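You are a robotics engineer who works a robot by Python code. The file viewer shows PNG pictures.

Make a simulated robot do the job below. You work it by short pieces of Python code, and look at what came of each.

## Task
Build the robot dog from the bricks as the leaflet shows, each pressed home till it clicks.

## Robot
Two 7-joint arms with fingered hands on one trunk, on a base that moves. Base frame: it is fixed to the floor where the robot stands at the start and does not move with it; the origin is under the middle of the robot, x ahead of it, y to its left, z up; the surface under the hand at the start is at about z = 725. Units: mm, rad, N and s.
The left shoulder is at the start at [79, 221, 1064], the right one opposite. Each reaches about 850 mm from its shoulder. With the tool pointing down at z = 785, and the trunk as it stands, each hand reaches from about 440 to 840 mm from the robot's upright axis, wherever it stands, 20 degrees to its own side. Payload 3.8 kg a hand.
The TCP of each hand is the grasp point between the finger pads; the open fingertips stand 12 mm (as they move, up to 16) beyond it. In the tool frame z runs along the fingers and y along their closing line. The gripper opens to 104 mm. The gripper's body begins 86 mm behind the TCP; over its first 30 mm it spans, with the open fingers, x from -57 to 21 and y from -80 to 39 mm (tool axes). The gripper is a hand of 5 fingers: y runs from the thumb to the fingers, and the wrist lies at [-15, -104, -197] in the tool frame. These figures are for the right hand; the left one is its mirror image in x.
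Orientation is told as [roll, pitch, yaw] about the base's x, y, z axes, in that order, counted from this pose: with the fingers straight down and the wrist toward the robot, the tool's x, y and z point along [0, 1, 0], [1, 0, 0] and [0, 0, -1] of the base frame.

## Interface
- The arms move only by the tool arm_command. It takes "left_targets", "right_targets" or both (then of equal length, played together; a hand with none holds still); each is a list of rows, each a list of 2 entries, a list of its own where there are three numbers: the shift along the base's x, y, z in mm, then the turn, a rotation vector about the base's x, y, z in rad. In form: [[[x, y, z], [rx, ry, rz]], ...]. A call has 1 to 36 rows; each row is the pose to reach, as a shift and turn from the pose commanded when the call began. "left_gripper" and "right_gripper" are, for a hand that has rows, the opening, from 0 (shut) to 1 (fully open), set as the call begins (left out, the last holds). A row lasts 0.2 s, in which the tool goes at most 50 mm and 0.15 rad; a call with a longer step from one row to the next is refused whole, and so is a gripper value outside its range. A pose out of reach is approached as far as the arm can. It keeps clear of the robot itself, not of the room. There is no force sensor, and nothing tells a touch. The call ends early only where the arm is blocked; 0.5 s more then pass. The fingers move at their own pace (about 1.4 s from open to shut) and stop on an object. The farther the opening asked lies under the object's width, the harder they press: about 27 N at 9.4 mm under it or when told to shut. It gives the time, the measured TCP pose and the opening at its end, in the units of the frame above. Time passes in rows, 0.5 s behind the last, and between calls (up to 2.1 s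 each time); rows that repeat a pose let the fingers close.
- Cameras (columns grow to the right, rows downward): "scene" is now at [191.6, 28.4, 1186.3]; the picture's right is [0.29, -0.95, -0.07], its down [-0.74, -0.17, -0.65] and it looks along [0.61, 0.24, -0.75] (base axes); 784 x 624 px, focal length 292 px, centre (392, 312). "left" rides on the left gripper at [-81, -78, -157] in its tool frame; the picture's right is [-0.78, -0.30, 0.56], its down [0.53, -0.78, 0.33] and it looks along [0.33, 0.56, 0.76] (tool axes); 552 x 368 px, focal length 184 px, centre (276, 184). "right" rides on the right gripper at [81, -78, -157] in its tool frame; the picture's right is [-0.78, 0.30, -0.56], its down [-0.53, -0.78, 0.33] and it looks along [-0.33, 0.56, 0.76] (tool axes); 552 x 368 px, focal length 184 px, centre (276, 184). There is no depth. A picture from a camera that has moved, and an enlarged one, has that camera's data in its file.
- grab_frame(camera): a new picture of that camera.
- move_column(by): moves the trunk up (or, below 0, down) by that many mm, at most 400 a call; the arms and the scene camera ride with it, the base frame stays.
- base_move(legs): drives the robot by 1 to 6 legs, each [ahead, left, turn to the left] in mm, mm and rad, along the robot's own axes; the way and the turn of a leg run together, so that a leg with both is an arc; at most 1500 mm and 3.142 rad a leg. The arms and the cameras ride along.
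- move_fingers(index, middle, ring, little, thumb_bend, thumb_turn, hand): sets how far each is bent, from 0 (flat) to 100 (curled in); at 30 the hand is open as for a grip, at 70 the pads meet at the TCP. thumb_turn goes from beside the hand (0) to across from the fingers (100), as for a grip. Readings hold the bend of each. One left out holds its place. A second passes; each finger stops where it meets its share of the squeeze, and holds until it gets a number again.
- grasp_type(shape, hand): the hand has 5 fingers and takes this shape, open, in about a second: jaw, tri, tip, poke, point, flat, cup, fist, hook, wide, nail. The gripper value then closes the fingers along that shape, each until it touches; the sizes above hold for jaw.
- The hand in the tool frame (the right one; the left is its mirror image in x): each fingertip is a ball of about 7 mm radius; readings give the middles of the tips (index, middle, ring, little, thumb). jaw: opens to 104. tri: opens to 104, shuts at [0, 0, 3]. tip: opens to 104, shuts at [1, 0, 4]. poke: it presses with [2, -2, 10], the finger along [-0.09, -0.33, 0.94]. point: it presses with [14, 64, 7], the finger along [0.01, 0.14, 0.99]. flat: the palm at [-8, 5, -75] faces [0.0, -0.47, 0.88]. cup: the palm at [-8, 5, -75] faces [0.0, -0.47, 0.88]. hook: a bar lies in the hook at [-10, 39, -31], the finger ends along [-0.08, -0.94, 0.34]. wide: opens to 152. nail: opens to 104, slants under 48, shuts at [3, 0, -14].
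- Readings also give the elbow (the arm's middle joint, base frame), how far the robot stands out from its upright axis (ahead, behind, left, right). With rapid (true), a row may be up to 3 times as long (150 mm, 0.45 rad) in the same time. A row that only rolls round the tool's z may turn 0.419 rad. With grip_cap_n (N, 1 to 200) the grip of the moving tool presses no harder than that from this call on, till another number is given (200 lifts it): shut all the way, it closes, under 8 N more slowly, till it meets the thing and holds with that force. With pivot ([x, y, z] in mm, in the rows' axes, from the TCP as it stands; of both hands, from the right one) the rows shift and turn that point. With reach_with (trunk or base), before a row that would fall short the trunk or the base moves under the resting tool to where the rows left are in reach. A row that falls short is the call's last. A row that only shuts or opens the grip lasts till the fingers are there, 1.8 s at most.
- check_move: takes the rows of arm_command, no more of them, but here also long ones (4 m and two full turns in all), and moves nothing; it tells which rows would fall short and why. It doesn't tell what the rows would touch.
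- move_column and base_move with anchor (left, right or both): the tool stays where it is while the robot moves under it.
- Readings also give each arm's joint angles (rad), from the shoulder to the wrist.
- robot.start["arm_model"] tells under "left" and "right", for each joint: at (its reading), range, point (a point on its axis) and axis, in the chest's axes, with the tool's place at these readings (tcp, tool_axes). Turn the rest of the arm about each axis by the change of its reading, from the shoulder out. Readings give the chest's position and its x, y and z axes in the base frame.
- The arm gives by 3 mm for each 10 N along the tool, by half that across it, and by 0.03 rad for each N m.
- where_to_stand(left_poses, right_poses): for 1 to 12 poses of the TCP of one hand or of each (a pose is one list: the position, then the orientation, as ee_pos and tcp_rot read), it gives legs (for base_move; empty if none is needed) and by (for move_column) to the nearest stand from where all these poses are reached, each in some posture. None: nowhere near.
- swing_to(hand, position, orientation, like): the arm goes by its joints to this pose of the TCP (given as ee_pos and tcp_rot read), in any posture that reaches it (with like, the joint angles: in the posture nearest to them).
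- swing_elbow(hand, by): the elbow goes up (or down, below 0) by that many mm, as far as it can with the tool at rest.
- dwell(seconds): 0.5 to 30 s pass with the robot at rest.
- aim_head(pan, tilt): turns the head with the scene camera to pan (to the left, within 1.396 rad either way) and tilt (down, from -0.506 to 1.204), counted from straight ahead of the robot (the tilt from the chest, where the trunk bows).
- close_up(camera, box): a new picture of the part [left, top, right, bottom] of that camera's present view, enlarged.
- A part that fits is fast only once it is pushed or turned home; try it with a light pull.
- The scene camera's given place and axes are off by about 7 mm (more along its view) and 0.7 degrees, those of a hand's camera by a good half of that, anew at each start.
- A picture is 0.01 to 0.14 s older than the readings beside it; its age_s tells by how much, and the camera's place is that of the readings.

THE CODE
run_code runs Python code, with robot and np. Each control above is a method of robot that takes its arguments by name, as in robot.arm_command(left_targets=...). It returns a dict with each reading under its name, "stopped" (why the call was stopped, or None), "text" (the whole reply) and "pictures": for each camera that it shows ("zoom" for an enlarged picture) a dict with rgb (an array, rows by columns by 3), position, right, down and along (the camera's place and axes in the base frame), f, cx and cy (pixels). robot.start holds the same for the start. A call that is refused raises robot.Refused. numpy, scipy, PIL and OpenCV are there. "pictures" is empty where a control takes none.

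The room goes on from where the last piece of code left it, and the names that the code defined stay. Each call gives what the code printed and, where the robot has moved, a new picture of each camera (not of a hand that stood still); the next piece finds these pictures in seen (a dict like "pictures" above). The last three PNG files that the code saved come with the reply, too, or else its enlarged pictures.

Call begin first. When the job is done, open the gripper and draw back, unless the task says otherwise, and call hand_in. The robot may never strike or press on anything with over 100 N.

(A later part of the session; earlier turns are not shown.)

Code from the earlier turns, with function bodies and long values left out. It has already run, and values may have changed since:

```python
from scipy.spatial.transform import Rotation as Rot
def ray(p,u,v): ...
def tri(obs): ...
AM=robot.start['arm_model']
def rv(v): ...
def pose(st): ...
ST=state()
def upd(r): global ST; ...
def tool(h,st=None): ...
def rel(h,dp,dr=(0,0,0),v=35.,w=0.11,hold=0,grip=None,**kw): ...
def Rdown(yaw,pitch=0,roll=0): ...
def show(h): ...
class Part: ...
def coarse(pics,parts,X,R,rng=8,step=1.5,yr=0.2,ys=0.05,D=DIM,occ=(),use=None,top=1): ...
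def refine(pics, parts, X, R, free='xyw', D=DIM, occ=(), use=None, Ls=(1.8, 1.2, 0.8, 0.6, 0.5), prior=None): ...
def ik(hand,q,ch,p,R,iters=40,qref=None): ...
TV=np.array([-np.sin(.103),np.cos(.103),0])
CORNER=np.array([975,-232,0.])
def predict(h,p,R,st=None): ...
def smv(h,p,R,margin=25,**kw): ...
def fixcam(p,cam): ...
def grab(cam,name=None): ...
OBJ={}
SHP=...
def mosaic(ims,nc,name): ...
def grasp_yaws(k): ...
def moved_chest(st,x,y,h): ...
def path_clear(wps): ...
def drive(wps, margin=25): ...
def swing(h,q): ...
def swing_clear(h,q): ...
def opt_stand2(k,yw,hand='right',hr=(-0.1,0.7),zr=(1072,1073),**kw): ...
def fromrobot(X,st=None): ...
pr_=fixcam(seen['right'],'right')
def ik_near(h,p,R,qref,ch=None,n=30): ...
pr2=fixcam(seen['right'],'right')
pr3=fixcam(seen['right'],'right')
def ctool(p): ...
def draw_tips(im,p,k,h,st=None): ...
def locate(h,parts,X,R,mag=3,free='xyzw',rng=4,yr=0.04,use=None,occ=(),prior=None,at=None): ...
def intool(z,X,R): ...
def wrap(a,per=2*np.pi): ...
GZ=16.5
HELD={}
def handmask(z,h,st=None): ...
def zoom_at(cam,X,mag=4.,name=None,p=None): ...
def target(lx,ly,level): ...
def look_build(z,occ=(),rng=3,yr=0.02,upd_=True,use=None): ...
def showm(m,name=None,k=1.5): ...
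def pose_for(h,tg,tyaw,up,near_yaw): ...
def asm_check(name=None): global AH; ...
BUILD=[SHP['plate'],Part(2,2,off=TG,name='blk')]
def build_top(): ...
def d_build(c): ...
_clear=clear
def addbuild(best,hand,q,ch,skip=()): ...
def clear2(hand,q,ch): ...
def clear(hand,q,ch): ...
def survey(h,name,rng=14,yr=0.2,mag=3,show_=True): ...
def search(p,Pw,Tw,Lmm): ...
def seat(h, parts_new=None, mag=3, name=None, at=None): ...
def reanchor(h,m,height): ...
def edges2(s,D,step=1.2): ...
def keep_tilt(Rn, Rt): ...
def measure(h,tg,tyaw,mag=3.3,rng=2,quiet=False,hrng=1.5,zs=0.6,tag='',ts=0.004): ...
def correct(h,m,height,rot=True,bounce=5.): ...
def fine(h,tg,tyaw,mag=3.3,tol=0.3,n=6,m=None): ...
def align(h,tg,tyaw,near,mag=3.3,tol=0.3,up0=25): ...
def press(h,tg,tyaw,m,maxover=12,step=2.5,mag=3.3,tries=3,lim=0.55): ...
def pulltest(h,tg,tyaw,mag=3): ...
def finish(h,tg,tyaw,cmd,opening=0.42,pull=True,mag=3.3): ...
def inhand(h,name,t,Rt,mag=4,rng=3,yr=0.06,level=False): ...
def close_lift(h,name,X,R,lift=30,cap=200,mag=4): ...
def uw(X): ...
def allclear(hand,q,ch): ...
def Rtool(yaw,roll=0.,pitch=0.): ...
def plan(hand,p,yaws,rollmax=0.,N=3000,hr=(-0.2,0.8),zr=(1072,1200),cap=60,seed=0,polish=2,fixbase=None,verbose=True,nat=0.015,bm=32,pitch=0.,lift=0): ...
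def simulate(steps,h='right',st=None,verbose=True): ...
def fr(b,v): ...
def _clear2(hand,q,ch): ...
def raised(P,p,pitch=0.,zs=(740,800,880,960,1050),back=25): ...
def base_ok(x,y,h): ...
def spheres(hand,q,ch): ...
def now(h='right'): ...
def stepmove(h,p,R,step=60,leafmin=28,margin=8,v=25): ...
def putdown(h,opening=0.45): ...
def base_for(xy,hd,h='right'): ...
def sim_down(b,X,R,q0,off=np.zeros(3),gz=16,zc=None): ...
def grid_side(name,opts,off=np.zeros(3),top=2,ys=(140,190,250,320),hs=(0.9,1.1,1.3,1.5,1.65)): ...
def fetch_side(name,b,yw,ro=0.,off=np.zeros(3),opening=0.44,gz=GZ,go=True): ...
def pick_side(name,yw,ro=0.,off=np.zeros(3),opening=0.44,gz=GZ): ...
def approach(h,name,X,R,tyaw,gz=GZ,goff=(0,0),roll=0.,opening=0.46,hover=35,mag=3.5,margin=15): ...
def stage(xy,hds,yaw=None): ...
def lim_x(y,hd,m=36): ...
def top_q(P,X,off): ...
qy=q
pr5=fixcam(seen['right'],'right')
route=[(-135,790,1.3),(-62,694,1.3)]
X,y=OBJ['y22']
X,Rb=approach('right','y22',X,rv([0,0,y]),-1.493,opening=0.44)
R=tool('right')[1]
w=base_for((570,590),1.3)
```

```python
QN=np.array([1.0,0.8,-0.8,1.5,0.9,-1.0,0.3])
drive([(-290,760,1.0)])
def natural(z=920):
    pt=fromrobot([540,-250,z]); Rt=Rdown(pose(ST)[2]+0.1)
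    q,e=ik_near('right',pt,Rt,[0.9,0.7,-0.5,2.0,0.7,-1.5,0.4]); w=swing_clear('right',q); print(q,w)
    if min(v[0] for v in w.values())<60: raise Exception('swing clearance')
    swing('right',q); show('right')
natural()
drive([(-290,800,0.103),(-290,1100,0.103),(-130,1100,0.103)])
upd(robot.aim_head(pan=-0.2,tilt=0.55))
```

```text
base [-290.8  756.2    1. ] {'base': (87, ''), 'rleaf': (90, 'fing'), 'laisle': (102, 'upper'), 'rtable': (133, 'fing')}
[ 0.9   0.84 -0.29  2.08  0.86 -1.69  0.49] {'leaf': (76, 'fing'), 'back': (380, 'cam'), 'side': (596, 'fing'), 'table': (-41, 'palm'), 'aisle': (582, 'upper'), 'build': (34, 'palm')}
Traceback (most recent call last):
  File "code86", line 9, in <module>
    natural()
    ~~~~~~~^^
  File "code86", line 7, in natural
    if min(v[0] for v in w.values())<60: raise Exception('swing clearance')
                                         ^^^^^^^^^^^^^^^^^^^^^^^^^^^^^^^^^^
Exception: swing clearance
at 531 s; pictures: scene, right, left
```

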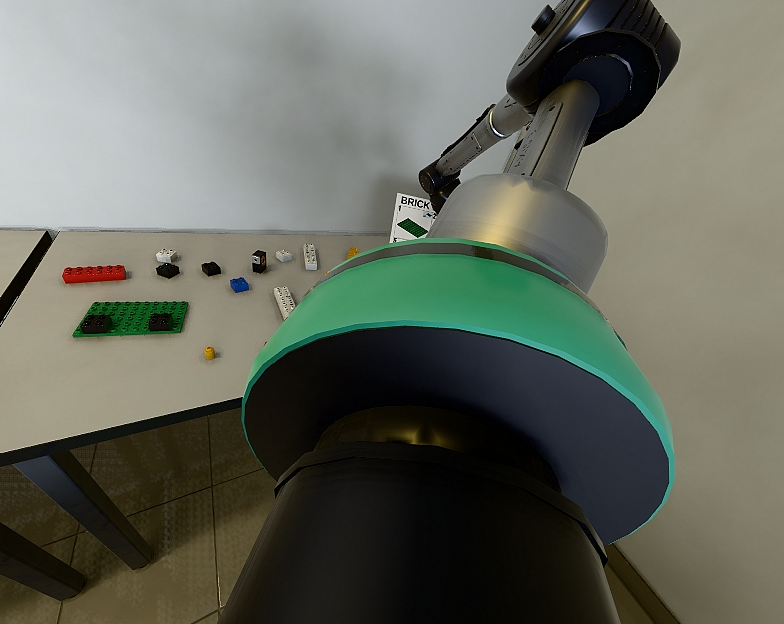

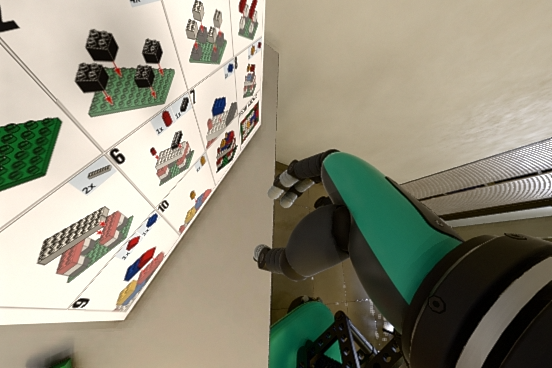

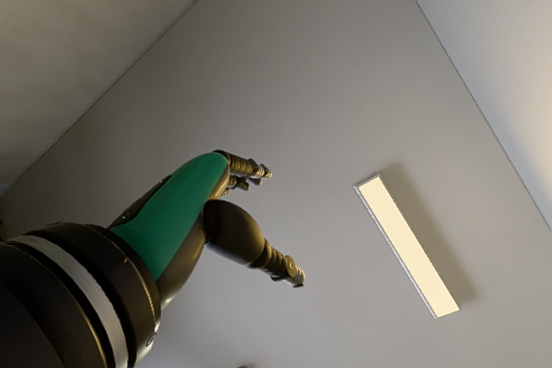

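```python
pr6=fixcam(seen['right'],'right')
for uv in [(420,185),(545,160),(450,245),(545,222)]:
    o,d=ray(pr6,*uv); t=-((o-CORNER)@TV)/(d@TV); print(o+t*d)
drive([(-300,900,1.0),(-380,1000,0.103)])
pt=fromrobot([540,-250,920]); Rt=Rdown(0.2)
q,e=ik_near('right',pt,Rt,[0.9,0.7,-0.5,2.0,0.7,-1.5,0.4]); w=swing_clear('right',q); print(q,w)
if min(v[0] for v in w.values())>40:
    swing('right',q); show('right')
    drive([(-130,1100,0.103)])
upd(robot.aim_head(pan=-0.2,tilt=0.55));
```

```text
[-1351.51  -472.48   498.01]
[-1537.96  -491.75  1154.16]
[-6681.68 -1023.44  -836.37]
[-4214.99  -768.47   972.42]
base [-378.8   997.2     0.11] {'laisle': (88, 'upper'), 'rleaf': (111, 'cam'), 'base': (125, ''), 'rtable': (133, 'fing')}
[ 0.9   0.84 -0.29  2.07  0.86 -1.69  0.49] {'leaf': (326, 'palm'), 'back': (616, 'palm'), 'side': (520, 'cam'), 'table': (42, 'fing'), 'aisle': (364, 'upper'), 'build': (243, 'fing')}
right [184.8, 807.3, 921.5] [0.0, -0.002, 0.201] w 46.0 q [0.983, 0.972, -0.421, 2.072, 0.956, -1.585, 0.569] elb [-118.2, 570.6, 955.1]
Traceback (most recent call last):
  File "code87", line 10, in <module>
    drive([(-130,1100,0.103)])
    ~~~~~^^^^^^^^^^^^^^^^^^^^^
  File "code28", line 31, in drive
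    if min(v[0] for v in w.values())<margin: raise Exception(f'drive clearance {w}')
                                             ^^^^^^^^^^^^^^^^^^^^^^^^^^^^^^^^^^^^^^^
Exception: drive clearance {'base': (-19, ''), 'rtable': (140, 'elbow'), 'rbuild': (155, 'fing'), 'laisle': (238, 'flange')}
at 540 s; pictures: scene, right, left
```

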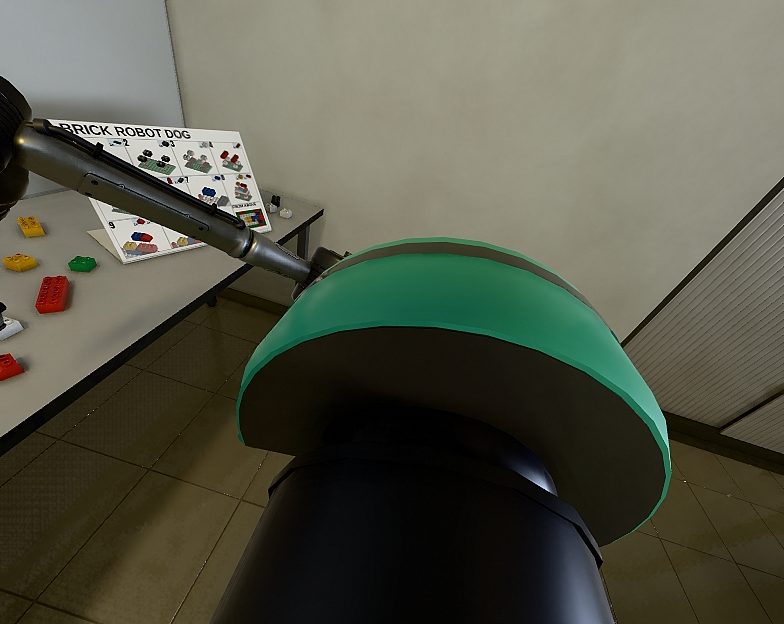

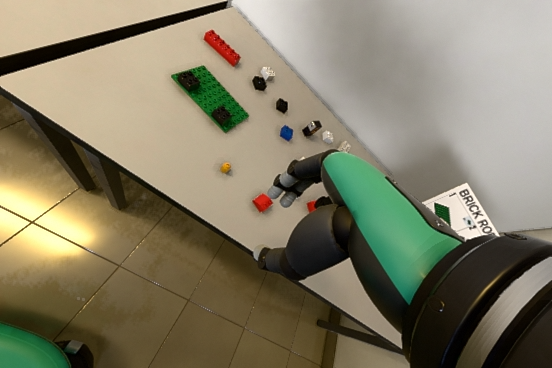

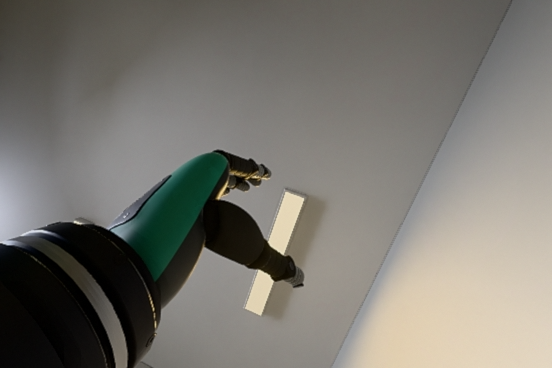

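```python
def best_stand(poses,h='right',verbose=True,hds=(-0.15,0.103,0.35,0.6)):
    rg=np.array(AM[h]['range']); cur=pose(ST); out=[]; p=np.array(poses[0][0])
    cands=[tuple(cur)]+[(x,y,hd) for hd in hds for y in p[1]+np.array([-150,-50,50,150,250,350]) for x in (lim_x(y,hd,45),lim_x(y,hd,110),lim_x(y,hd,180),lim_x(y,hd,260)) if y<1200]
    for i,b in enumerate(cands):
        if base_ok(*b)<33: continue
        ch=moved_chest(ST,*b); cost=0.04*(i>0)+0.1*abs(b[2]-0.103); ok=True
        for pt,R in poses:
            d=np.linalg.norm(pt+R@[-15,-104,-197]-ch[0]-ch[1]@[40,-221,0])
            if not 360<d<570: ok=False;break
            q,e=ik(h,QN,ch,np.array(pt),R,iters=25)
            if e>2e-3: ok=False;break
            m=min(v[0] for v in _clear(h,q,ch).values()); jm=np.minimum(q-rg[:,0],rg[:,1]-q).min()
            cost=cost+(0.25*(q[3]-1.55)**2+max(0,70-m)/60+max(0,0.4-jm)*2+0.3*max(0,q[1]-1.0)**2+0.2*max(0,0.7+q[5])**2)/len(poses)
        if ok: out.append((cost,b,q))
    out.sort(key=lambda a:a[0]); 
    if verbose: print('stand',np.array(out[0][1]),'cost %.2f'%out[0][0],out[0][2])
    return out[0][1]
def go_stand(b):
    cur=pose(ST)
    if np.abs(np.array(b)-cur).max()<1e-6: return
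    routes=[[b]]+[[(min(cur[0],b[0])-d,cur[1],cur[2]),(min(cur[0],b[0])-d,b[1],b[2]),b] for d in (0,40,90,150)]
    for rt in routes:
        full=[];c=cur
        for a in rt: full+=[(a[0],a[1],c[2]),a]; c=a
        if min(v[0] for v in path_clear(full).values())>=27: return drive(rt)
    raise Exception(f'no route {path_clear(full)}')
def safe_z(): return max(830,build_top()+70)
def lift_safe(h='right'):
    p,R=tool(h)
    if p[2]<safe_z()-3: smv(h,[p[0],p[1],safe_z()],R,margin=10)
def tuck(h='right'):
    lift_safe(h); smv(h,fromrobot([540,-200,max(safe_z(),tool(h)[0][2])]),Rdown(pose(ST)[2]+0.35))
def fetch(name,yw,opening=0.45,gz=GZ,goff=(0,0),cap=200,roll=0.,rng=8,mag=3.5,stand=None):
    X,y=OBJ[name]; R=Rtool(yw,roll); b=stand or best_stand([(X+[0,0,16],R)])
    lift_safe()
    if np.abs(np.array(b)-pose(ST)).max()>1e-6: tuck(); go_stand(b)
    smv('right',[X[0],X[1],max(safe_z(),800)],R); 
    if safe_z()>840: smv('right',X+[0,0,90],R)
    X,Rb,info=survey('right',name,rng=rng,show_=False)
    if info['inl']<0.4: raise Exception('poor survey')
    X,Rb=approach('right',name,X,Rb,yw,opening=opening,gz=gz,goff=goff,roll=roll,mag=mag)
    close_lift('right',name,X,Rb,cap=cap,mag=4 if SHP[name].nx<4 else 3)
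def deliver(tg,tyaw,near,mag=3.3,stand=None):
    p_,Rg=pose_for('right',tg,tyaw,5,near); b=stand or best_stand([(p_,Rg)])
    lift_safe()
    if np.abs(np.array(b)-pose(ST)).max()>1e-6: tuck(); go_stand(b)
    m=align('right',tg,tyaw,near,mag); show('right'); return m
upd(robot.aim_head(pan=-0.2,tilt=0.55))
fetch('blkA',0.51)
TG=target(48,-32,1)
m=deliver(TG,0,1.54)
m,cmd=press('right',TG,0,m); showm(m,'a.png');
```

```text
stand [-77.  750.9   0.6] cost 0.09 [ 1.02  0.78 -0.81  1.54  0.65 -1.15  0.67]
base [-81.6 753.2   0.6] {'base': (35, ''), 'rtable': (114, 'elbow'), 'rleaf': (134, 'palm'), 'rbuild': (155, 'fing')}
survey blkA [607.95 899.24 724.  ] 0.512 {'n': 366, 'inl': 0.67, 'rms': 0.16}
 approach [609.59 899.39 723.49] 0.508 {'n': 366, 'inl': 0.78, 'rms': 0.12} [-0.81  0.19 -1.71] [ 0. -0.  0.]
 in hand [-1.13 -1.45 17.13] tilt/yaw world [  0.  -0. 587.] {'n': 324, 'inl': 0.76, 'rms': 0.13} w 20.6
 in hand [-0.56 -1.54 16.97] tilt/yaw world [ -3.   1. 562.] {'n': 326, 'inl': 0.73, 'rms': 0.12} w 20.3
stand [-81.6 753.2   0.6] cost 0.05 [ 1.17  0.49 -0.96  1.42  1.08 -1.08 -0.18]
high err [ 0.08  1.96 81.76] mrad [  4.   4. -11.] inl 0.6 0.64 hand [-0.2 -1.6 17.1] build [ 433.2 1018.3  722.8] 1.522
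hover err [-0.57 -0.17 23.21] mrad [ -1.  -1. -17.] inl 0.65 0.68 hand [-0.2 -1.5 17.1] build [ 432.5 1019.5  723.5] 1.519
11 err [-0.16  0.93 12.06] mrad [ -0.  -4. -58.] inl 0.56 0.71 hand [ 0.4 -1.9 16.8] build [ 433.6 1018.5  723.4] 1.521
fine err [-0.27 -1.61  5.74] mrad [-0. -5. 28.] inl 0.64 0.71 hand [-1.2 -1.8 16.9] build [ 432.9 1019.3  723.4] 1.521
fine err [ 0.5  -1.38  5.35] mrad [ 4.  8. 46.] inl 0.67 0.72 hand [-2.  -1.5 17. ] build [ 432.4 1019.   723.1] 1.522
fine err [-0.1   0.7   6.05] mrad [ 1. -3. -8.] inl 0.66 0.69 hand [-1.5 -1.6 16.9] build [ 431.3 1019.   723.1] 1.521
fine err [-0.27 -0.01  5.61] mrad [  0.  -4. -10.] inl 0.66 0.69 hand [-1.7 -1.5 16.9] build [ 431.3 1019.1  723.2] 1.52
right [465.8, 1064.9, 752.8] [0.004, -0.011, 1.487] w 20.2 q [1.086, 0.412, -0.799, 1.408, 0.998, -1.164, -0.26] elb [346.4, 660.3, 893.2]
cmd 2.0 err [ 0.61 -0.34  2.85] mrad [ 0. -4. 10.] inl 0.65 0.69 hand [-2.2 -1.4 17. ] build [ 431.9 1017.9  723.5] 1.519
cmd -0.5 err [ 0.7  -0.47  2.36] mrad [-1. -6. 11.] inl 0.63 0.69 hand [-2.1 -1.4 16.9] build [ 432.7 1018.5  722.6] 1.519
cmd -3.0 err [ 0.86 -0.58  1.92] mrad [-1. -7. 12.] inl 0.65 0.7 hand [-2.2 -1.4 16.9] build [ 432.4 1017.7  722.9] 1.519
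cmd -5.5 err [ 0.93 -0.62  0.2 ] mrad [ 0. -6. 10.] inl 0.62 0.69 hand [-2.4 -1.3 17. ] build [ 432.4 1018.2  722.9] 1.52
cmd -8.0 err [ 0.95 -0.66 -0.77] mrad [ 0. -6. 10.] inl 0.64 0.68 hand [-2.4 -1.3 17. ] build [ 432.4 1018.5  724. ] 1.52
at 570 s; pictures: scene, right, left, a.png
```

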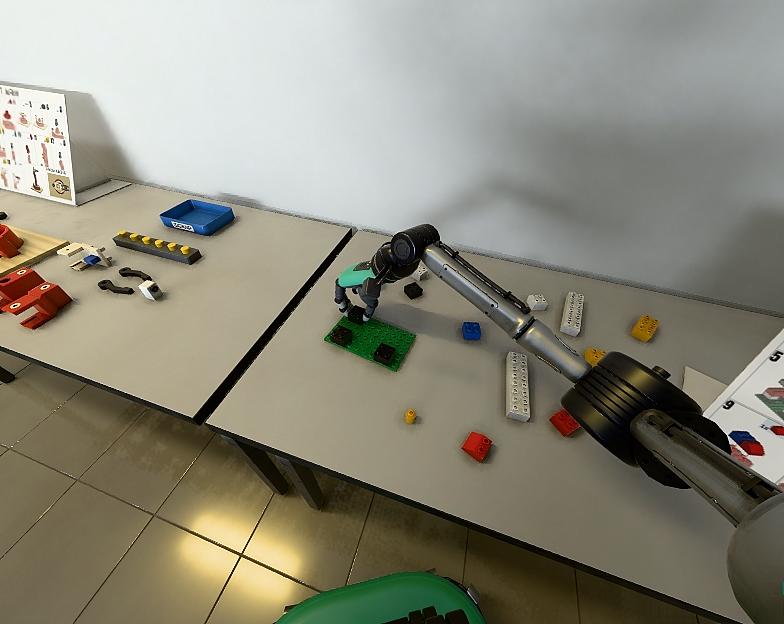

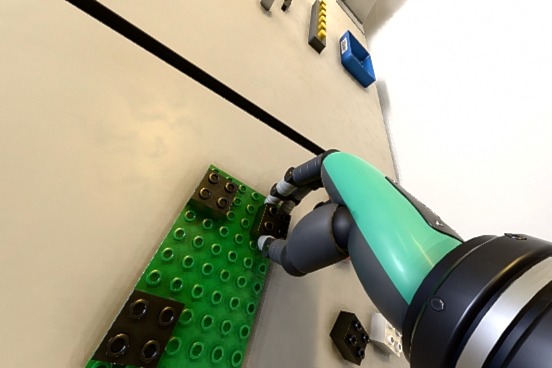

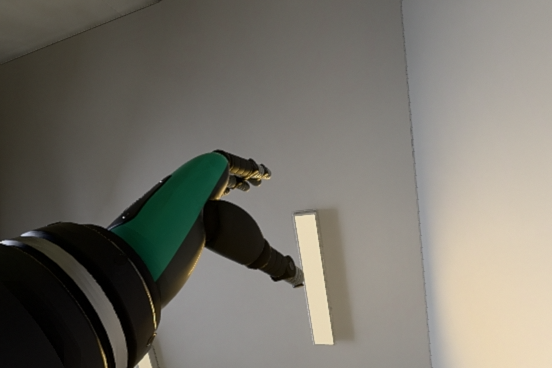

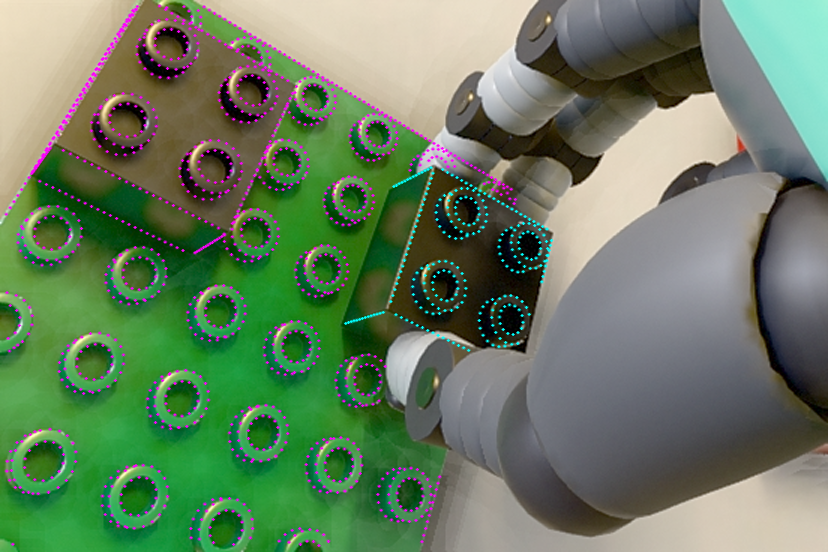

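```python
finish('right',TG,0,cmd+1)
fetch('blkB',0.96)
TG=target(-48,-32,1)
m=deliver(TG,0,1.54)
m,cmd=press('right',TG,0,m); showm(m,'b.png',1);
```

```text
pull: build under the brick rose by 2.9 rigid fit {'n': 1881, 'inl': 0.62, 'rms': 0.14} brick score 0.42 tilt [ -3. -12.]
seat blkA dz 0.5 score 0.48 at0 0.46 at2.5 0.36 {'n': 1707, 'inl': 0.67, 'rms': 0.14}
stand [-81.6 753.2   0.6] cost 0.07 [ 1.17  0.57 -0.87  1.25  0.91 -1.02  0.11]
survey blkB [600.19 989.4  724.  ] -0.609 {'n': 366, 'inl': 0.66, 'rms': 0.13}
 approach [601.1  989.71 723.7 ] -0.608 {'n': 366, 'inl': 0.76, 'rms': 0.13} [ 1.1   0.09 -2.32] [ 0. -0.  0.]
 in hand [ 0.02 -0.81 17.06] tilt/yaw world [  -0.   -1. -571.] {'n': 331, 'inl': 0.74, 'rms': 0.13} w 21.6
 in hand [-0.39 -0.39 17.11] tilt/yaw world [   0.   -2. -586.] {'n': 325, 'inl': 0.71, 'rms': 0.12} w 21.6
stand [-81.6 753.2   0.6] cost 0.06 [ 1.03  0.79 -0.88  1.72  1.2  -1.07 -0.22]
high err [-0.09  0.88 81.9 ] mrad [0. 0. 1.] inl 0.62 0.6 hand [-0.5 -0.2 17.3] build [ 433.  1017.6  723. ] 1.525
hover err [-0.12  1.17 23.54] mrad [ 3.  1. -5.] inl 0.67 0.64 hand [-0.4 -0.3 17.2] build [ 434.2 1018.4  722.6] 1.525
11 err [-0.26 -0.85 11.05] mrad [-5. -4.  8.] inl 0.66 0.67 hand [-0.4 -0.3 17.2] build [ 433.6 1018.5  722.6] 1.524
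fine err [-0.31  0.1   6.54] mrad [-5. -4.  9.] inl 0.68 0.63 hand [-0.4 -0.3 17.2] build [ 433.3 1017.9  724.1] 1.522
fine err [-0.05 -0.05  5.77] mrad [-4. -2.  8.] inl 0.68 0.63 hand [-0.4 -0.3 17.1] build [ 435.  1016.6  723.1] 1.523
right [463.1, 967.4, 753.3] [-0.007, -0.004, 1.505] w 21.6 q [0.906, 0.7, -0.698, 1.721, 1.107, -1.176, -0.284] elb [340.4, 564.9, 888.7]
cmd 2.0 err [ 0.48 -0.41  2.72] mrad [-5. -4. 10.] inl 0.68 0.65 hand [-0.7 -0.1 17.2] build [ 433.1 1017.3  723.3] 1.52
cmd -0.5 err [ 0.56 -0.5   2.37] mrad [-6. -6. 11.] inl 0.62 0.64 hand [-0.6 -0.2 17. ] build [ 434.  1017.4  723.5] 1.52
cmd -3.0 err [ 0.76 -0.63  1.72] mrad [-6. -6. 12.] inl 0.65 0.65 hand [-0.7 -0.1 17.1] build [ 432.9 1017.8  723.8] 1.521
cmd -5.5 err [ 0.73 -0.63 -0.65] mrad [-7. -7.  7.] inl 0.66 0.63 hand [-0.7 -0.3 17. ] build [ 434.4 1017.6  723.7] 1.52
cmd -8.0 err [ 0.73 -0.57 -0.74] mrad [ -3. -10.   7.] inl 0.71 0.65 hand [-0.4 -0.5 16.9] build [ 434.2 1017.9  722.7] 1.52
at 594 s; pictures: scene, right, a.png, b.png
```

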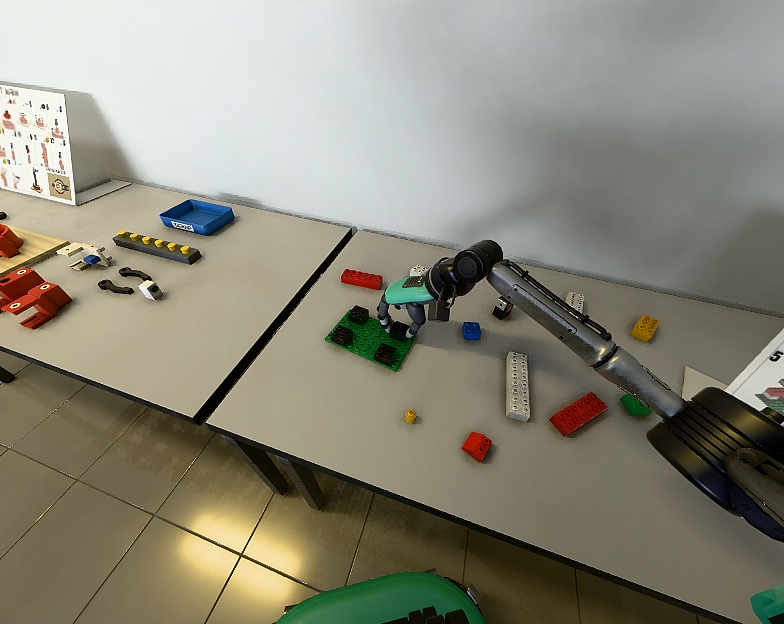

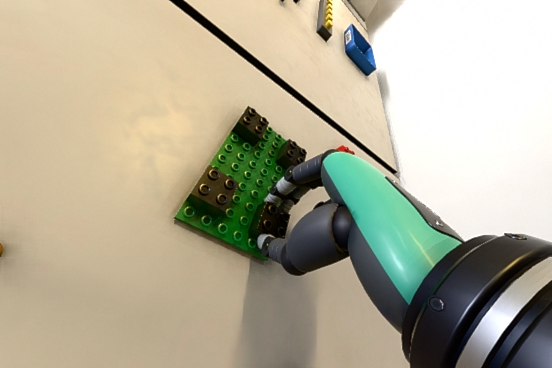

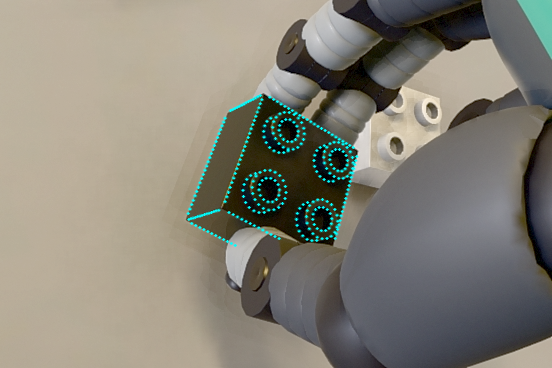

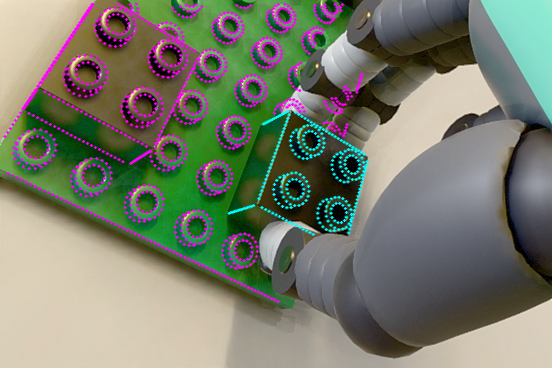

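```python
finish('right',TG,0,cmd+1)
_inhand=inhand
def inhand(h,name,t,Rt,mag=4,rng=3,yr=0.06,level=False):
    q=[SHP[name]]; p=grab(h); tp,tR=ctool(p); X=tp+tR@t; R=tR@Rt; rnd=q[0].kind=='round'
    z=zoom_at(h,X+[0,0,10],mag,p=p); tp,tR=ctool(z); X=tp+tR@t; R=tR@Rt
    if level: X[2]=724.1+0.5*(tp[2]-(tool(h)[0][2]-1.5))*1.0 if abs(X[2]-724)<2.5 else X[2]
    X,R=coarse([z],q,X,R,rng=rng,step=0.75,yr=0 if rnd else yr,ys=0.03)
    ts=0.001 if level else 0.005
    X,R,info=refine([z],q,X,R,'xyzrp' if rnd else 'xyzrpw',prior=dict(z=0.4 if level else 0.2,r=ts,p=ts))
    t,Rt=intool(z,X,R); e=Rot.from_matrix(R).as_euler('xyz')
    print(' in hand',t,'tilt/yaw world',np.round(e*1000),info,'w',ST[h+'_width'])
    return z,X,R,t,Rt
measure.__defaults__=(3.3,2,False,1.5,0.35,'',0.004)
fetch('w22b',1.245)
TG=target(48,-32,2)
m=deliver(TG,0,1.54)
m,cmd=press('right',TG,0,m); showm(m,'b.png',1);
```

```text
pull: build under the brick rose by 2.2 rigid fit {'n': 1772, 'inl': 0.66, 'rms': 0.14} brick score 0.48 tilt [-3. 16.]
seat blkB dz 0.25 score 0.53 at0 0.52 at2.5 0.34 {'n': 1620, 'inl': 0.64, 'rms': 0.12}
Traceback (most recent call last):
  File "code90", line 15, in <module>
    fetch('w22b',1.245)
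    ~~~~~^^^^^^^^^^^^^^
  File "code88", line 35, in fetch
    X,y=OBJ[name]; R=Rtool(yw,roll); b=stand or best_stand([(X+[0,0,16],R)])
                                                ~~~~~~~~~~^^^^^^^^^^^^^^^^^^
  File "code88", line 17, in best_stand
    if verbose: print('stand',np.array(out[0][1]),'cost %.2f'%out[0][0],out[0][2])
                                       ~~~^^^
IndexError: list index out of range
at 598 s; pictures: scene, right, a.png
```

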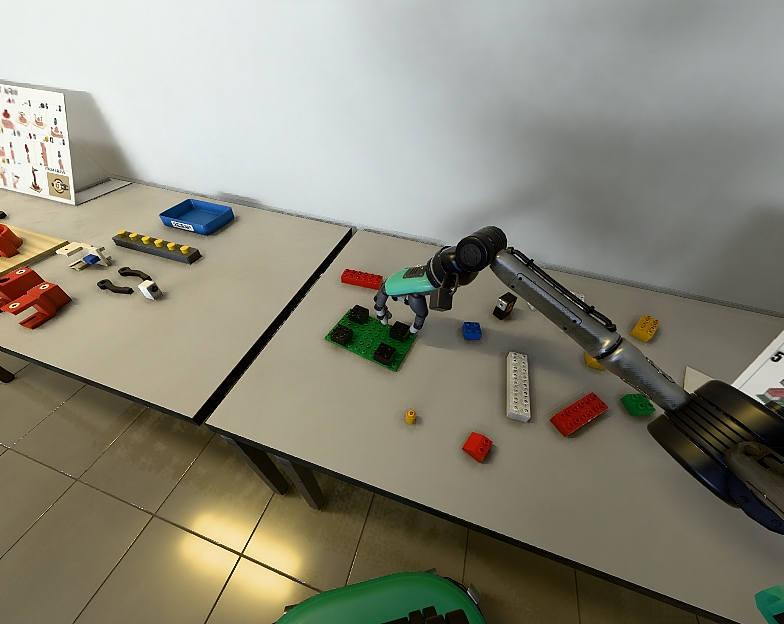

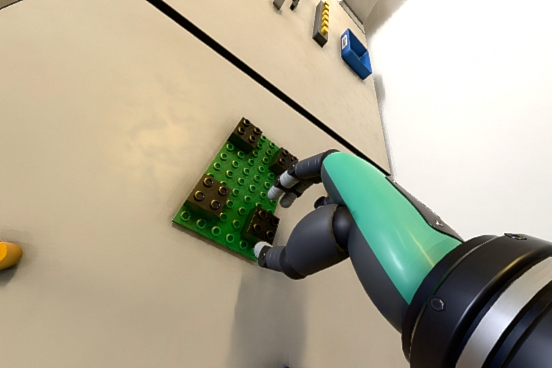

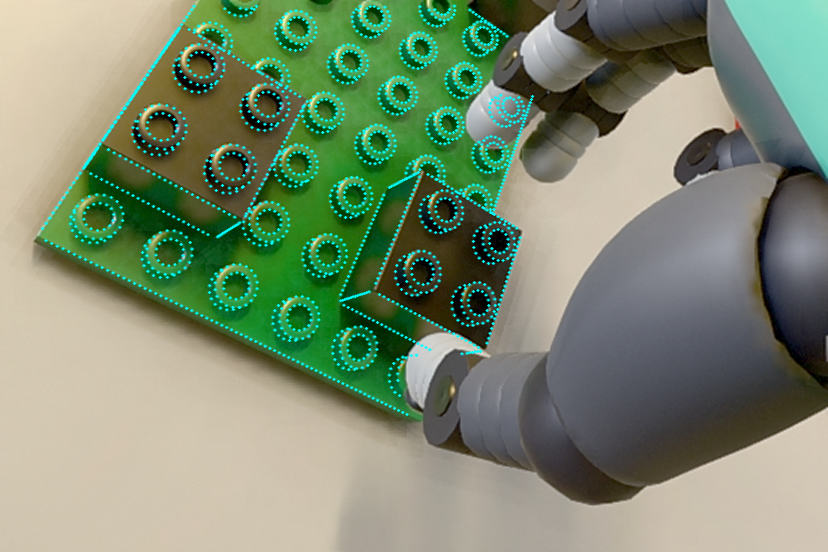

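```python
import inspect
def best_stand(poses,h='right',verbose=True,hds=(-0.15,0.103,0.35,0.6,0.85)):
    rg=np.array(AM[h]['range']); cur=pose(ST); out=[]; p=np.array(poses[0][0])
    cands=[tuple(cur)]+[(x,y,hd) for hd in hds for y in p[1]+np.array([-350,-250,-150,-50,50,150,250,350]) for x in (lim_x(y,hd,42),lim_x(y,hd,110),lim_x(y,hd,180),lim_x(y,hd,260)) if y<1200]
    for i,b in enumerate(cands):
        if base_ok(*b)<33: continue
        ch=moved_chest(ST,*b); cost=0.06*(i>0)+0.1*abs(b[2]-0.103); ok=True
        for pt,R in poses:
            d=np.linalg.norm(pt+R@[-15,-104,-197]-ch[0]-ch[1]@[40,-221,0])
            if not 360<d<588: ok=False;break
            q,e=ik(h,QN,ch,np.array(pt),R,iters=25)
            if e>2e-3: ok=False;break
            m=min(v[0] for v in _clear(h,q,ch).values()); jm=np.minimum(q-rg[:,0],rg[:,1]-q).min()
            cost=cost+(0.25*(q[3]-1.55)**2+max(0,70-m)/60+max(0,0.4-jm)*2+0.3*max(0,q[1]-1.0)**2+0.2*max(0,0.7+q[5])**2)/len(poses)
        if ok: out.append((cost,b,q))
    out.sort(key=lambda a:a[0])
    if not out: raise Exception('no stand')
    if verbose: print('stand',np.array(out[0][1]),'cost %.2f'%out[0][0],out[0][2])
    return out[0][1]
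fetch('w22b',-0.326)
TG=target(48,-32,2)
m=deliver(TG,0,1.54)
m,cmd=press('right',TG,0,m); showm(m,'b.png',1);
```

```text
stand [-97.4  850.17   0.85] cost 0.15 [ 0.99  0.85 -0.66  1.32  0.39 -1.52  1.37]
base [-96.9  853.     0.85] {'base': (42, ''), 'rtable': (63, 'fing'), 'rbuild': (64, 'fing'), 'rleaf': (143, 'elbow')}
survey w22b [ 670.54 1001.86  724.  ] -0.325 {'n': 366, 'inl': 0.7, 'rms': 0.12}
 approach [670.55 999.41 724.03] -0.326 {'n': 367, 'inl': 0.75, 'rms': 0.1} [ 0.14  0.49 -1.81] [-0.01  0.01  0.  ]
 in hand [-0.08 -0.55 15.58] tilt/yaw world [   0.   -0. -316.] {'n': 323, 'inl': 0.7, 'rms': 0.14} w 21.8
 in hand [-0.28 -0.52 15.6 ] tilt/yaw world [  -3.    1. -318.] {'n': 323, 'inl': 0.76, 'rms': 0.13} w 21.7
stand [-159.23  914.18    0.6 ] cost 0.11 [ 1.07  0.87 -0.79  1.51  1.42 -1.12 -0.53]
base [-160.3  909.9    0.6] {'base': (39, ''), 'rbuild': (49, 'fing'), 'rtable': (63, 'fing'), 'laisle': (176, 'elbow')}
high err [ 0.74 -4.04 64.99] mrad [ 1. -3.  9.] inl 0.67 0.61 hand [-1.3 -0.3 15.7] build [ 432.9 1018.3  724.1] 1.508
hover err [ 0.66  1.55 24.66] mrad [-1.  3.  7.] inl 0.69 0.65 hand [-1.4 -0.3 15.7] build [ 433.9 1018.4  723.8] 1.505
11 err [-0.23 -0.65 11.75] mrad [ 0.  3. -1.] inl 0.69 0.68 hand [-1.4 -0.3 15.7] build [ 433.2 1018.6  722.7] 1.505
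fine err [-0.32 -0.06  5.55] mrad [ 0.  3. -1.] inl 0.69 0.67 hand [-1.4 -0.3 15.7] build [ 432.8 1018.1  722.7] 1.504
fine err [-0.02 -0.42  5.28] mrad [ 0.  3. -1.] inl 0.68 0.69 hand [-1.4 -0.3 15.7] build [ 432.8 1018.1  722.7] 1.504
fine err [-0.06  0.15  5.88] mrad [ 0.  3. -0.] inl 0.68 0.66 hand [-1.4 -0.3 15.7] build [ 432.7 1018.   722.7] 1.503
right [467.3, 1064.2, 772.4] [0.001, 0.004, 1.487] w 21.8 q [0.934, 0.763, -0.555, 1.531, 1.265, -1.25, -0.531] elb [269.3, 707.1, 910.0]
cmd 2.0 err [0.33 0.78 4.04] mrad [-3.  0. 11.] inl 0.69 0.68 hand [-1.6 -0.2 15.7] build [ 435.4 1019.4  723.8] 1.501
fine err [-1.05  0.09  6.4 ] mrad [-1.  3. 11.] inl 0.68 0.67 hand [-1.6 -0.3 15.7] build [ 434.5 1020.1  723.8] 1.499
fine err [0.13 0.73 5.44] mrad [ 1.  4. 53.] inl 0.71 0.67 hand [-1.  -0.5 15.6] build [ 435.6 1017.8  722.6] 1.499
fine err [-0.16  0.34  5.44] mrad [ 5. -0. -9.] inl 0.7 0.68 hand [-0.7 -0.5 15.6] build [ 433.6 1017.8  723.5] 1.501
fine err [-0.03  1.13  6.14] mrad [  3.  -1. -44.] inl 0.7 0.68 hand [ 0.5 -0.6 15.7] build [ 434.6 1018.1  721.8] 1.501
fine err [0.36 0.56 6.25] mrad [-4. -6.  2.] inl 0.68 0.67 hand [ 0.5 -0.6 15.7] build [ 435.4 1019.7  722.9] 1.498
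fine err [-0.39 -0.33  6.47] mrad [-4. -5.  3.] inl 0.68 0.69 hand [ 0.5 -0.6 15.6] build [ 433.4 1019.3  723. ] 1.498
cmd 2.0 err [0.26 0.36 3.86] mrad [ -8.  -6. -11.] inl 0.69 0.68 hand [-0.3 -0.6 15.6] build [ 435.1 1019.2  724.4] 1.493
cmd -0.5 err [0.53 0.09 3.19] mrad [ -9.  -9. -12.] inl 0.76 0.68 hand [-0.5 -0.5 15.6] build [ 436.3 1019.   722.1] 1.488
cmd -3.0 err [0.59 0.01 2.66] mrad [-10.  -9.  -7.] inl 0.73 0.66 hand [-0.5 -0.5 15.6] build [ 434.1 1018.9  723.2] 1.489
cmd -5.5 err [ 0.67 -0.15  0.12] mrad [-8. -7. -4.] inl 0.68 0.67 hand [-0.4 -0.5 15.5] build [ 434.7 1017.7  723.5] 1.489
cmd -8.0 err [ 0.7  -0.42 -0.46] mrad [ -9. -11.  -3.] inl 0.69 0.68 hand [-0.5 -0.5 15.5] build [ 434.2 1019.8  722.2] 1.489
at 640 s; pictures: scene, right, left, a.png, b.png
```

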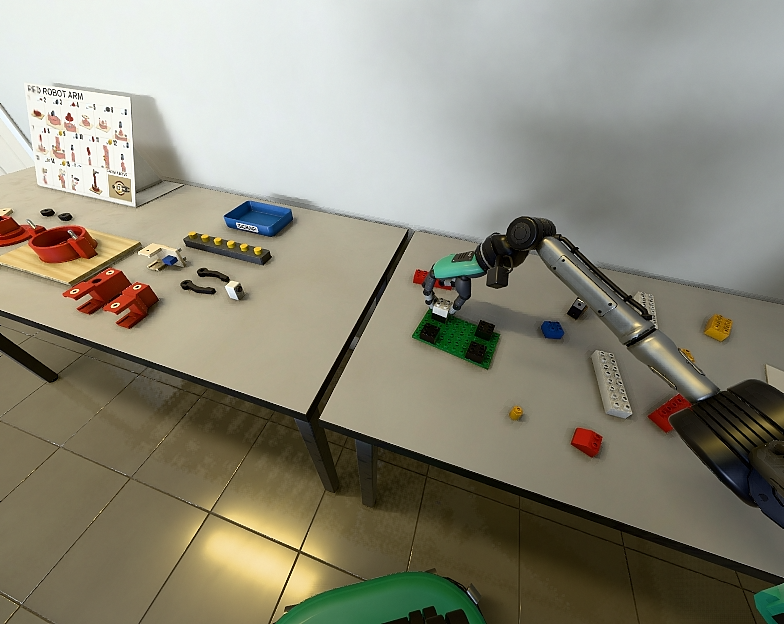

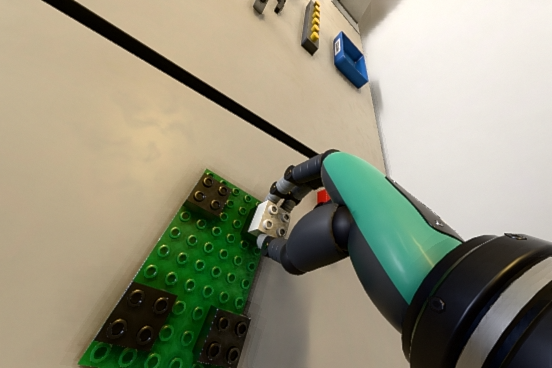

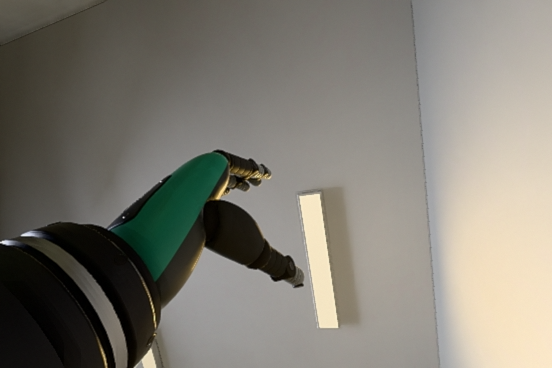

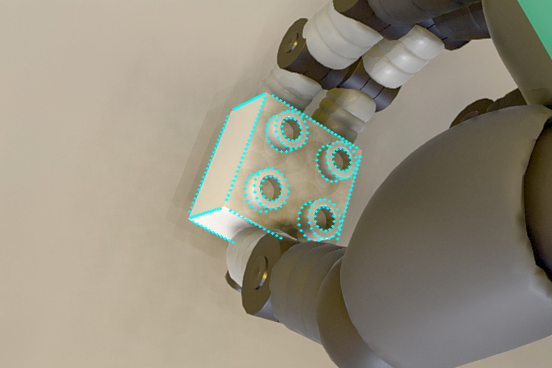

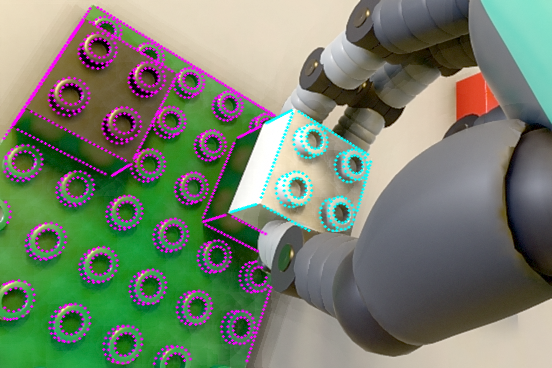

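```python
finish('right',TG,0,cmd+1)
fetch('w22a',0.48)
TG=target(-48,-32,2)
m=deliver(TG,0,1.5)
m,cmd=press('right',TG,0,m); showm(m,'a.png',1);
```

```text
pull: build under the brick rose by 0.8 rigid fit {'n': 2014, 'inl': 0.69, 'rms': 0.14} brick score 0.59 tilt [-2.  6.]
seat w22b dz 0.5 score 0.6 at0 0.57 at2.5 0.39 {'n': 1868, 'inl': 0.66, 'rms': 0.14}
stand [-75.22 762.8    0.6 ] cost 0.12 [ 0.82  1.18 -0.64  1.45  1.07 -0.88  0.3 ]
base [-73.7 764.5   0.6] {'base': (42, ''), 'rbuild': (58, 'fing'), 'rtable': (76, 'fing'), 'rleaf': (139, 'elbow')}
mv err [ 1.04 -0.4  -2.8 ] [ 0. -0.  0.] []
survey w22a [688.22 715.07 724.  ] 0.491 {'n': 366, 'inl': 0.72, 'rms': 0.11}
 approach [690.14 714.54 724.22] 0.491 {'n': 366, 'inl': 0.73, 'rms': 0.11} [-0.27  0.78 -2.28] [ 0.  0. -0.]
 in hand [-1.27 -1.71 15.81] tilt/yaw world [  0.  -0. 587.] {'n': 310, 'inl': 0.68, 'rms': 0.13} w 19.7
 in hand [-0.66 -1.98 15.82] tilt/yaw world [ -1.  -0. 557.] {'n': 318, 'inl': 0.71, 'rms': 0.13} w 19.4
stand [-74.  764.9   0.6] cost 0.06 [ 1.02  0.83 -0.86  1.8   1.17 -1.1  -0.11]
high err [ 0.17 -0.48 75.88] mrad [-4.  0. -7.] inl 0.64 0.62 hand [-0.6 -1.9 15.9] build [ 434.9 1018.4  723.2] 1.5
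hover err [ 0.78  0.68 25.11] mrad [-4.  1. -2.] inl 0.68 0.64 hand [-0.6 -1.9 15.9] build [ 435.6 1018.1  722.9] 1.502
11 err [-0.22  0.93 10.92] mrad [ 5.  4. -1.] inl 0.65 0.65 hand [-0.7 -1.9 15.9] build [ 435.5 1018.8  722.8] 1.502
fine err [ 0.53 -0.42  6.24] mrad [ 7.  4. -1.] inl 0.65 0.67 hand [-0.7 -1.9 15.9] build [ 434.5 1018.5  724. ] 1.501
fine err [0.15 0.08 5.77] mrad [ 5.  3. -1.] inl 0.64 0.66 hand [-0.7 -1.8 15.9] build [ 437.5 1018.7  722. ] 1.5
right [463.0, 968.7, 773.0] [0.014, 0.003, 1.44] w 19.4 q [0.892, 0.723, -0.658, 1.791, 1.087, -1.227, -0.182] elb [346.6, 570.3, 893.8]
cmd 2.0 err [0.25 0.09 3.47] mrad [5. 1. 8.] inl 0.69 0.64 hand [-0.8 -1.7 15.9] build [ 435.  1019.2  723.3] 1.501
cmd -0.5 err [ 0.39 -0.03  3.03] mrad [ 4. -2.  8.] inl 0.7 0.64 hand [-0.9 -1.5 15.9] build [ 435.7 1018.1  724.6] 1.499
cmd -3.0 err [0.47 0.21 1.32] mrad [ 3. -2. 10.] inl 0.68 0.63 hand [-0.8 -1.6 15.9] build [ 436.  1017.8  723.2] 1.502
cmd -5.5 err [ 0.44 -0.1  -0.13] mrad [ 3. -4. 10.] inl 0.74 0.64 hand [-0.9 -1.6 15.9] build [ 436.7 1018.9  723. ] 1.5
cmd -8.0 err [ 0.58 -0.29 -0.5 ] mrad [ 1. -6.  8.] inl 0.72 0.63 hand [-1.  -1.6 15.8] build [ 435.5 1018.3  722.8] 1.499
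at 670 s; pictures: scene, right, left, a.png
```

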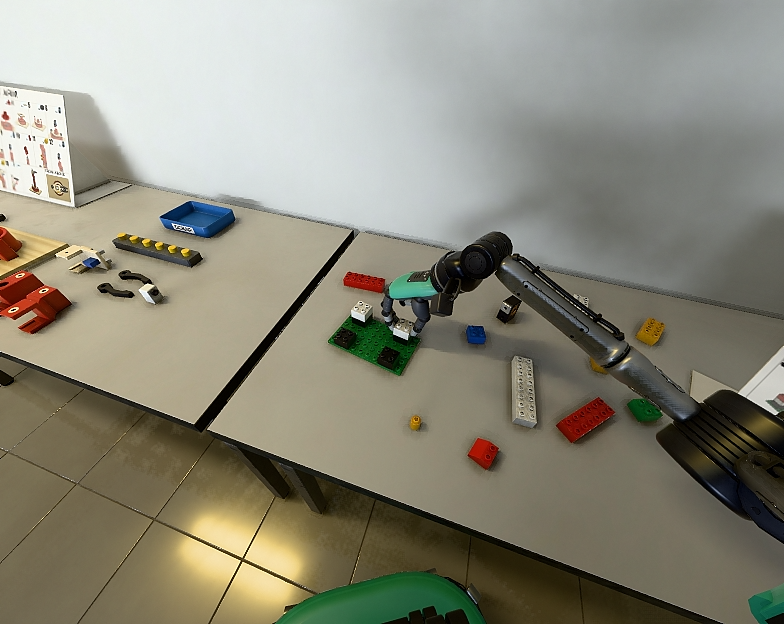

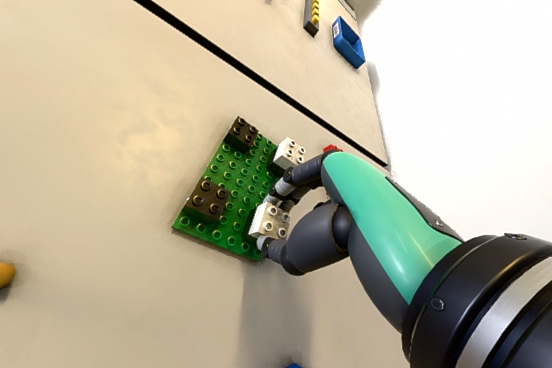

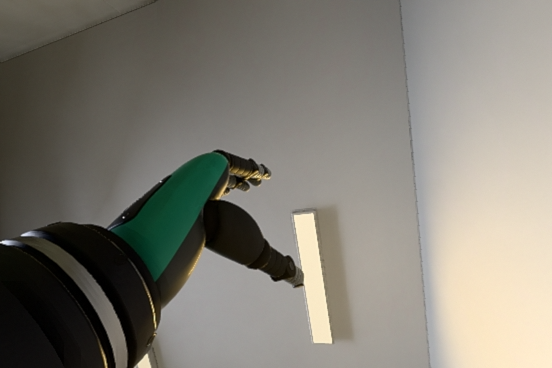

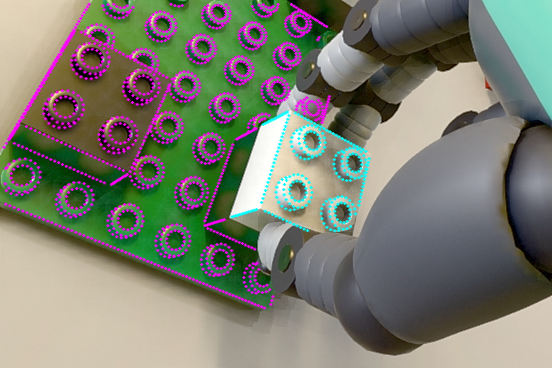

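```python
def finish(h,tg,tyaw,cmd,opening=0.42,pull=True,mag=3.3,rise=5.):
    name=HELD[h][0]; q=SHP[name]
    if pull:
        rel(h,[0,0,-cmd+rise],v=3,hold=2); pulltest(h,tg,tyaw); rel(h,[0,0,-rise-0.5],v=3,hold=1)
    else: rel(h,[0,0,-cmd-0.5],v=3,hold=1)
    rel(h,[0,0,0],grip=opening); rel(h,[0,0,22],v=8); HELD.pop(h)
    BUILD.append(Part(q.nx,q.ny,q.kind,tg,tyaw,name))
    return seat(h,name='a.png')
finish('right',TG,0,cmd+1)
for k,d in dict(w22d=(374,-71),w22c=(439,-71),blk24=(471,-151),blue23=(633,-138),rr=(846,-171)).items(): OBJ[k]=(np.array([*d,724.]),OBJ[k][1])
MOUTH=(-327,215,0.18)
def to_mouth():
    tuck(); x,y,h=pose(ST)
    go_stand((-330,min(max(y,700),900),0.18))
    smv('right',fromrobot([505,-385,835]),Rdown(pose(ST)[2]-0.25))
    if ST['right_elbow'][2]>865: upd(robot.swing_elbow(hand='right',by=float(850-ST['right_elbow'][2])))
    show('right'); drive([MOUTH])
def from_mouth():
    smv('right',fromrobot([505,-385,835]),Rdown(pose(ST)[2]-0.25))
    drive([(-345,760,0.18)])
    smv('right',fromrobot([540,-250,max(850,safe_z())]),Rdown(pose(ST)[2]+0.2))
    if ST['right_elbow'][2]<900: upd(robot.swing_elbow(hand='right',by=float(930-ST['right_elbow'][2])))
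to_mouth()
X=OBJ['w22d'][0]; print(predict('right',X+[0,0,90],Rdown(0.14)),predict('right',X+[0,0,16],Rdown(0.14)))
smv('right',X+[-10,-10,100],Rdown(0.14))
for k in ['w22c','blk24','blue23','w22d']: survey('right',k,rng=10,mag=4)
```

```text
pull: build under the brick rose by 4.7 rigid fit {'n': 2128, 'inl': 0.64, 'rms': 0.14} brick score 0.59 tilt [-0. 21.]
seat w22a dz 0.75 score 0.61 at0 0.58 at2.5 0.42 {'n': 1999, 'inl': 0.61, 'rms': 0.14}
base [-330.2   767.3     0.18] {'base': (40, ''), 'rbuild': (59, 'fing'), 'rtable': (77, 'fing'), 'laisle': (132, 'elbow')}
right [236.3, 481.2, 836.6] [0.002, 0.0, -0.067] w 43.5 q [0.361, 0.691, 0.222, 2.115, 0.562, -1.641, 0.38] elb [-127.9, 382.8, 847.1]
base [-326.2   216.6     0.18] {'rtable': (68, 'fing'), 'rleaf': (90, 'fing'), 'rside': (100, 'elbow'), 'base': (217, '')}
(array([ 0.83,  0.66, -0.07,  1.47,  0.64, -1.39,  0.03]), np.float64(3.796408240538505e-05), {'leaf': (101, 'palm'), 'back': (518, 'fing'), 'side': (104, 'elbow'), 'table': (197, 'cam'), 'build': (936, 'cam')}) (array([ 0.72,  0.61, -0.07,  1.4 ,  0.61, -1.22, -0.  ]), np.float64(4.5557466086212205e-05), {'leaf': (110, 'palm'), 'back': (518, 'fing'), 'side': (106, 'elbow'), 'table': (124, 'cam'), 'build': (923, 'cam')})
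survey w22c [437.05 -71.84 724.  ] -0.326 {'n': 329, 'inl': 0.71, 'rms': 0.11}
survey blk24 [ 468.85 -150.29  724.  ] -1.04 {'n': 371, 'inl': 0.63, 'rms': 0.12}
survey blue23 [ 628.66 -137.1   724.  ] -0.1 {'n': 358, 'inl': 0.58, 'rms': 0.15}
survey w22d [372.04 -71.8  724.  ] 0.143 {'n': 366, 'inl': 0.77, 'rms': 0.11}
at 689 s; pictures: scene, right, left, a.png, b.png
```

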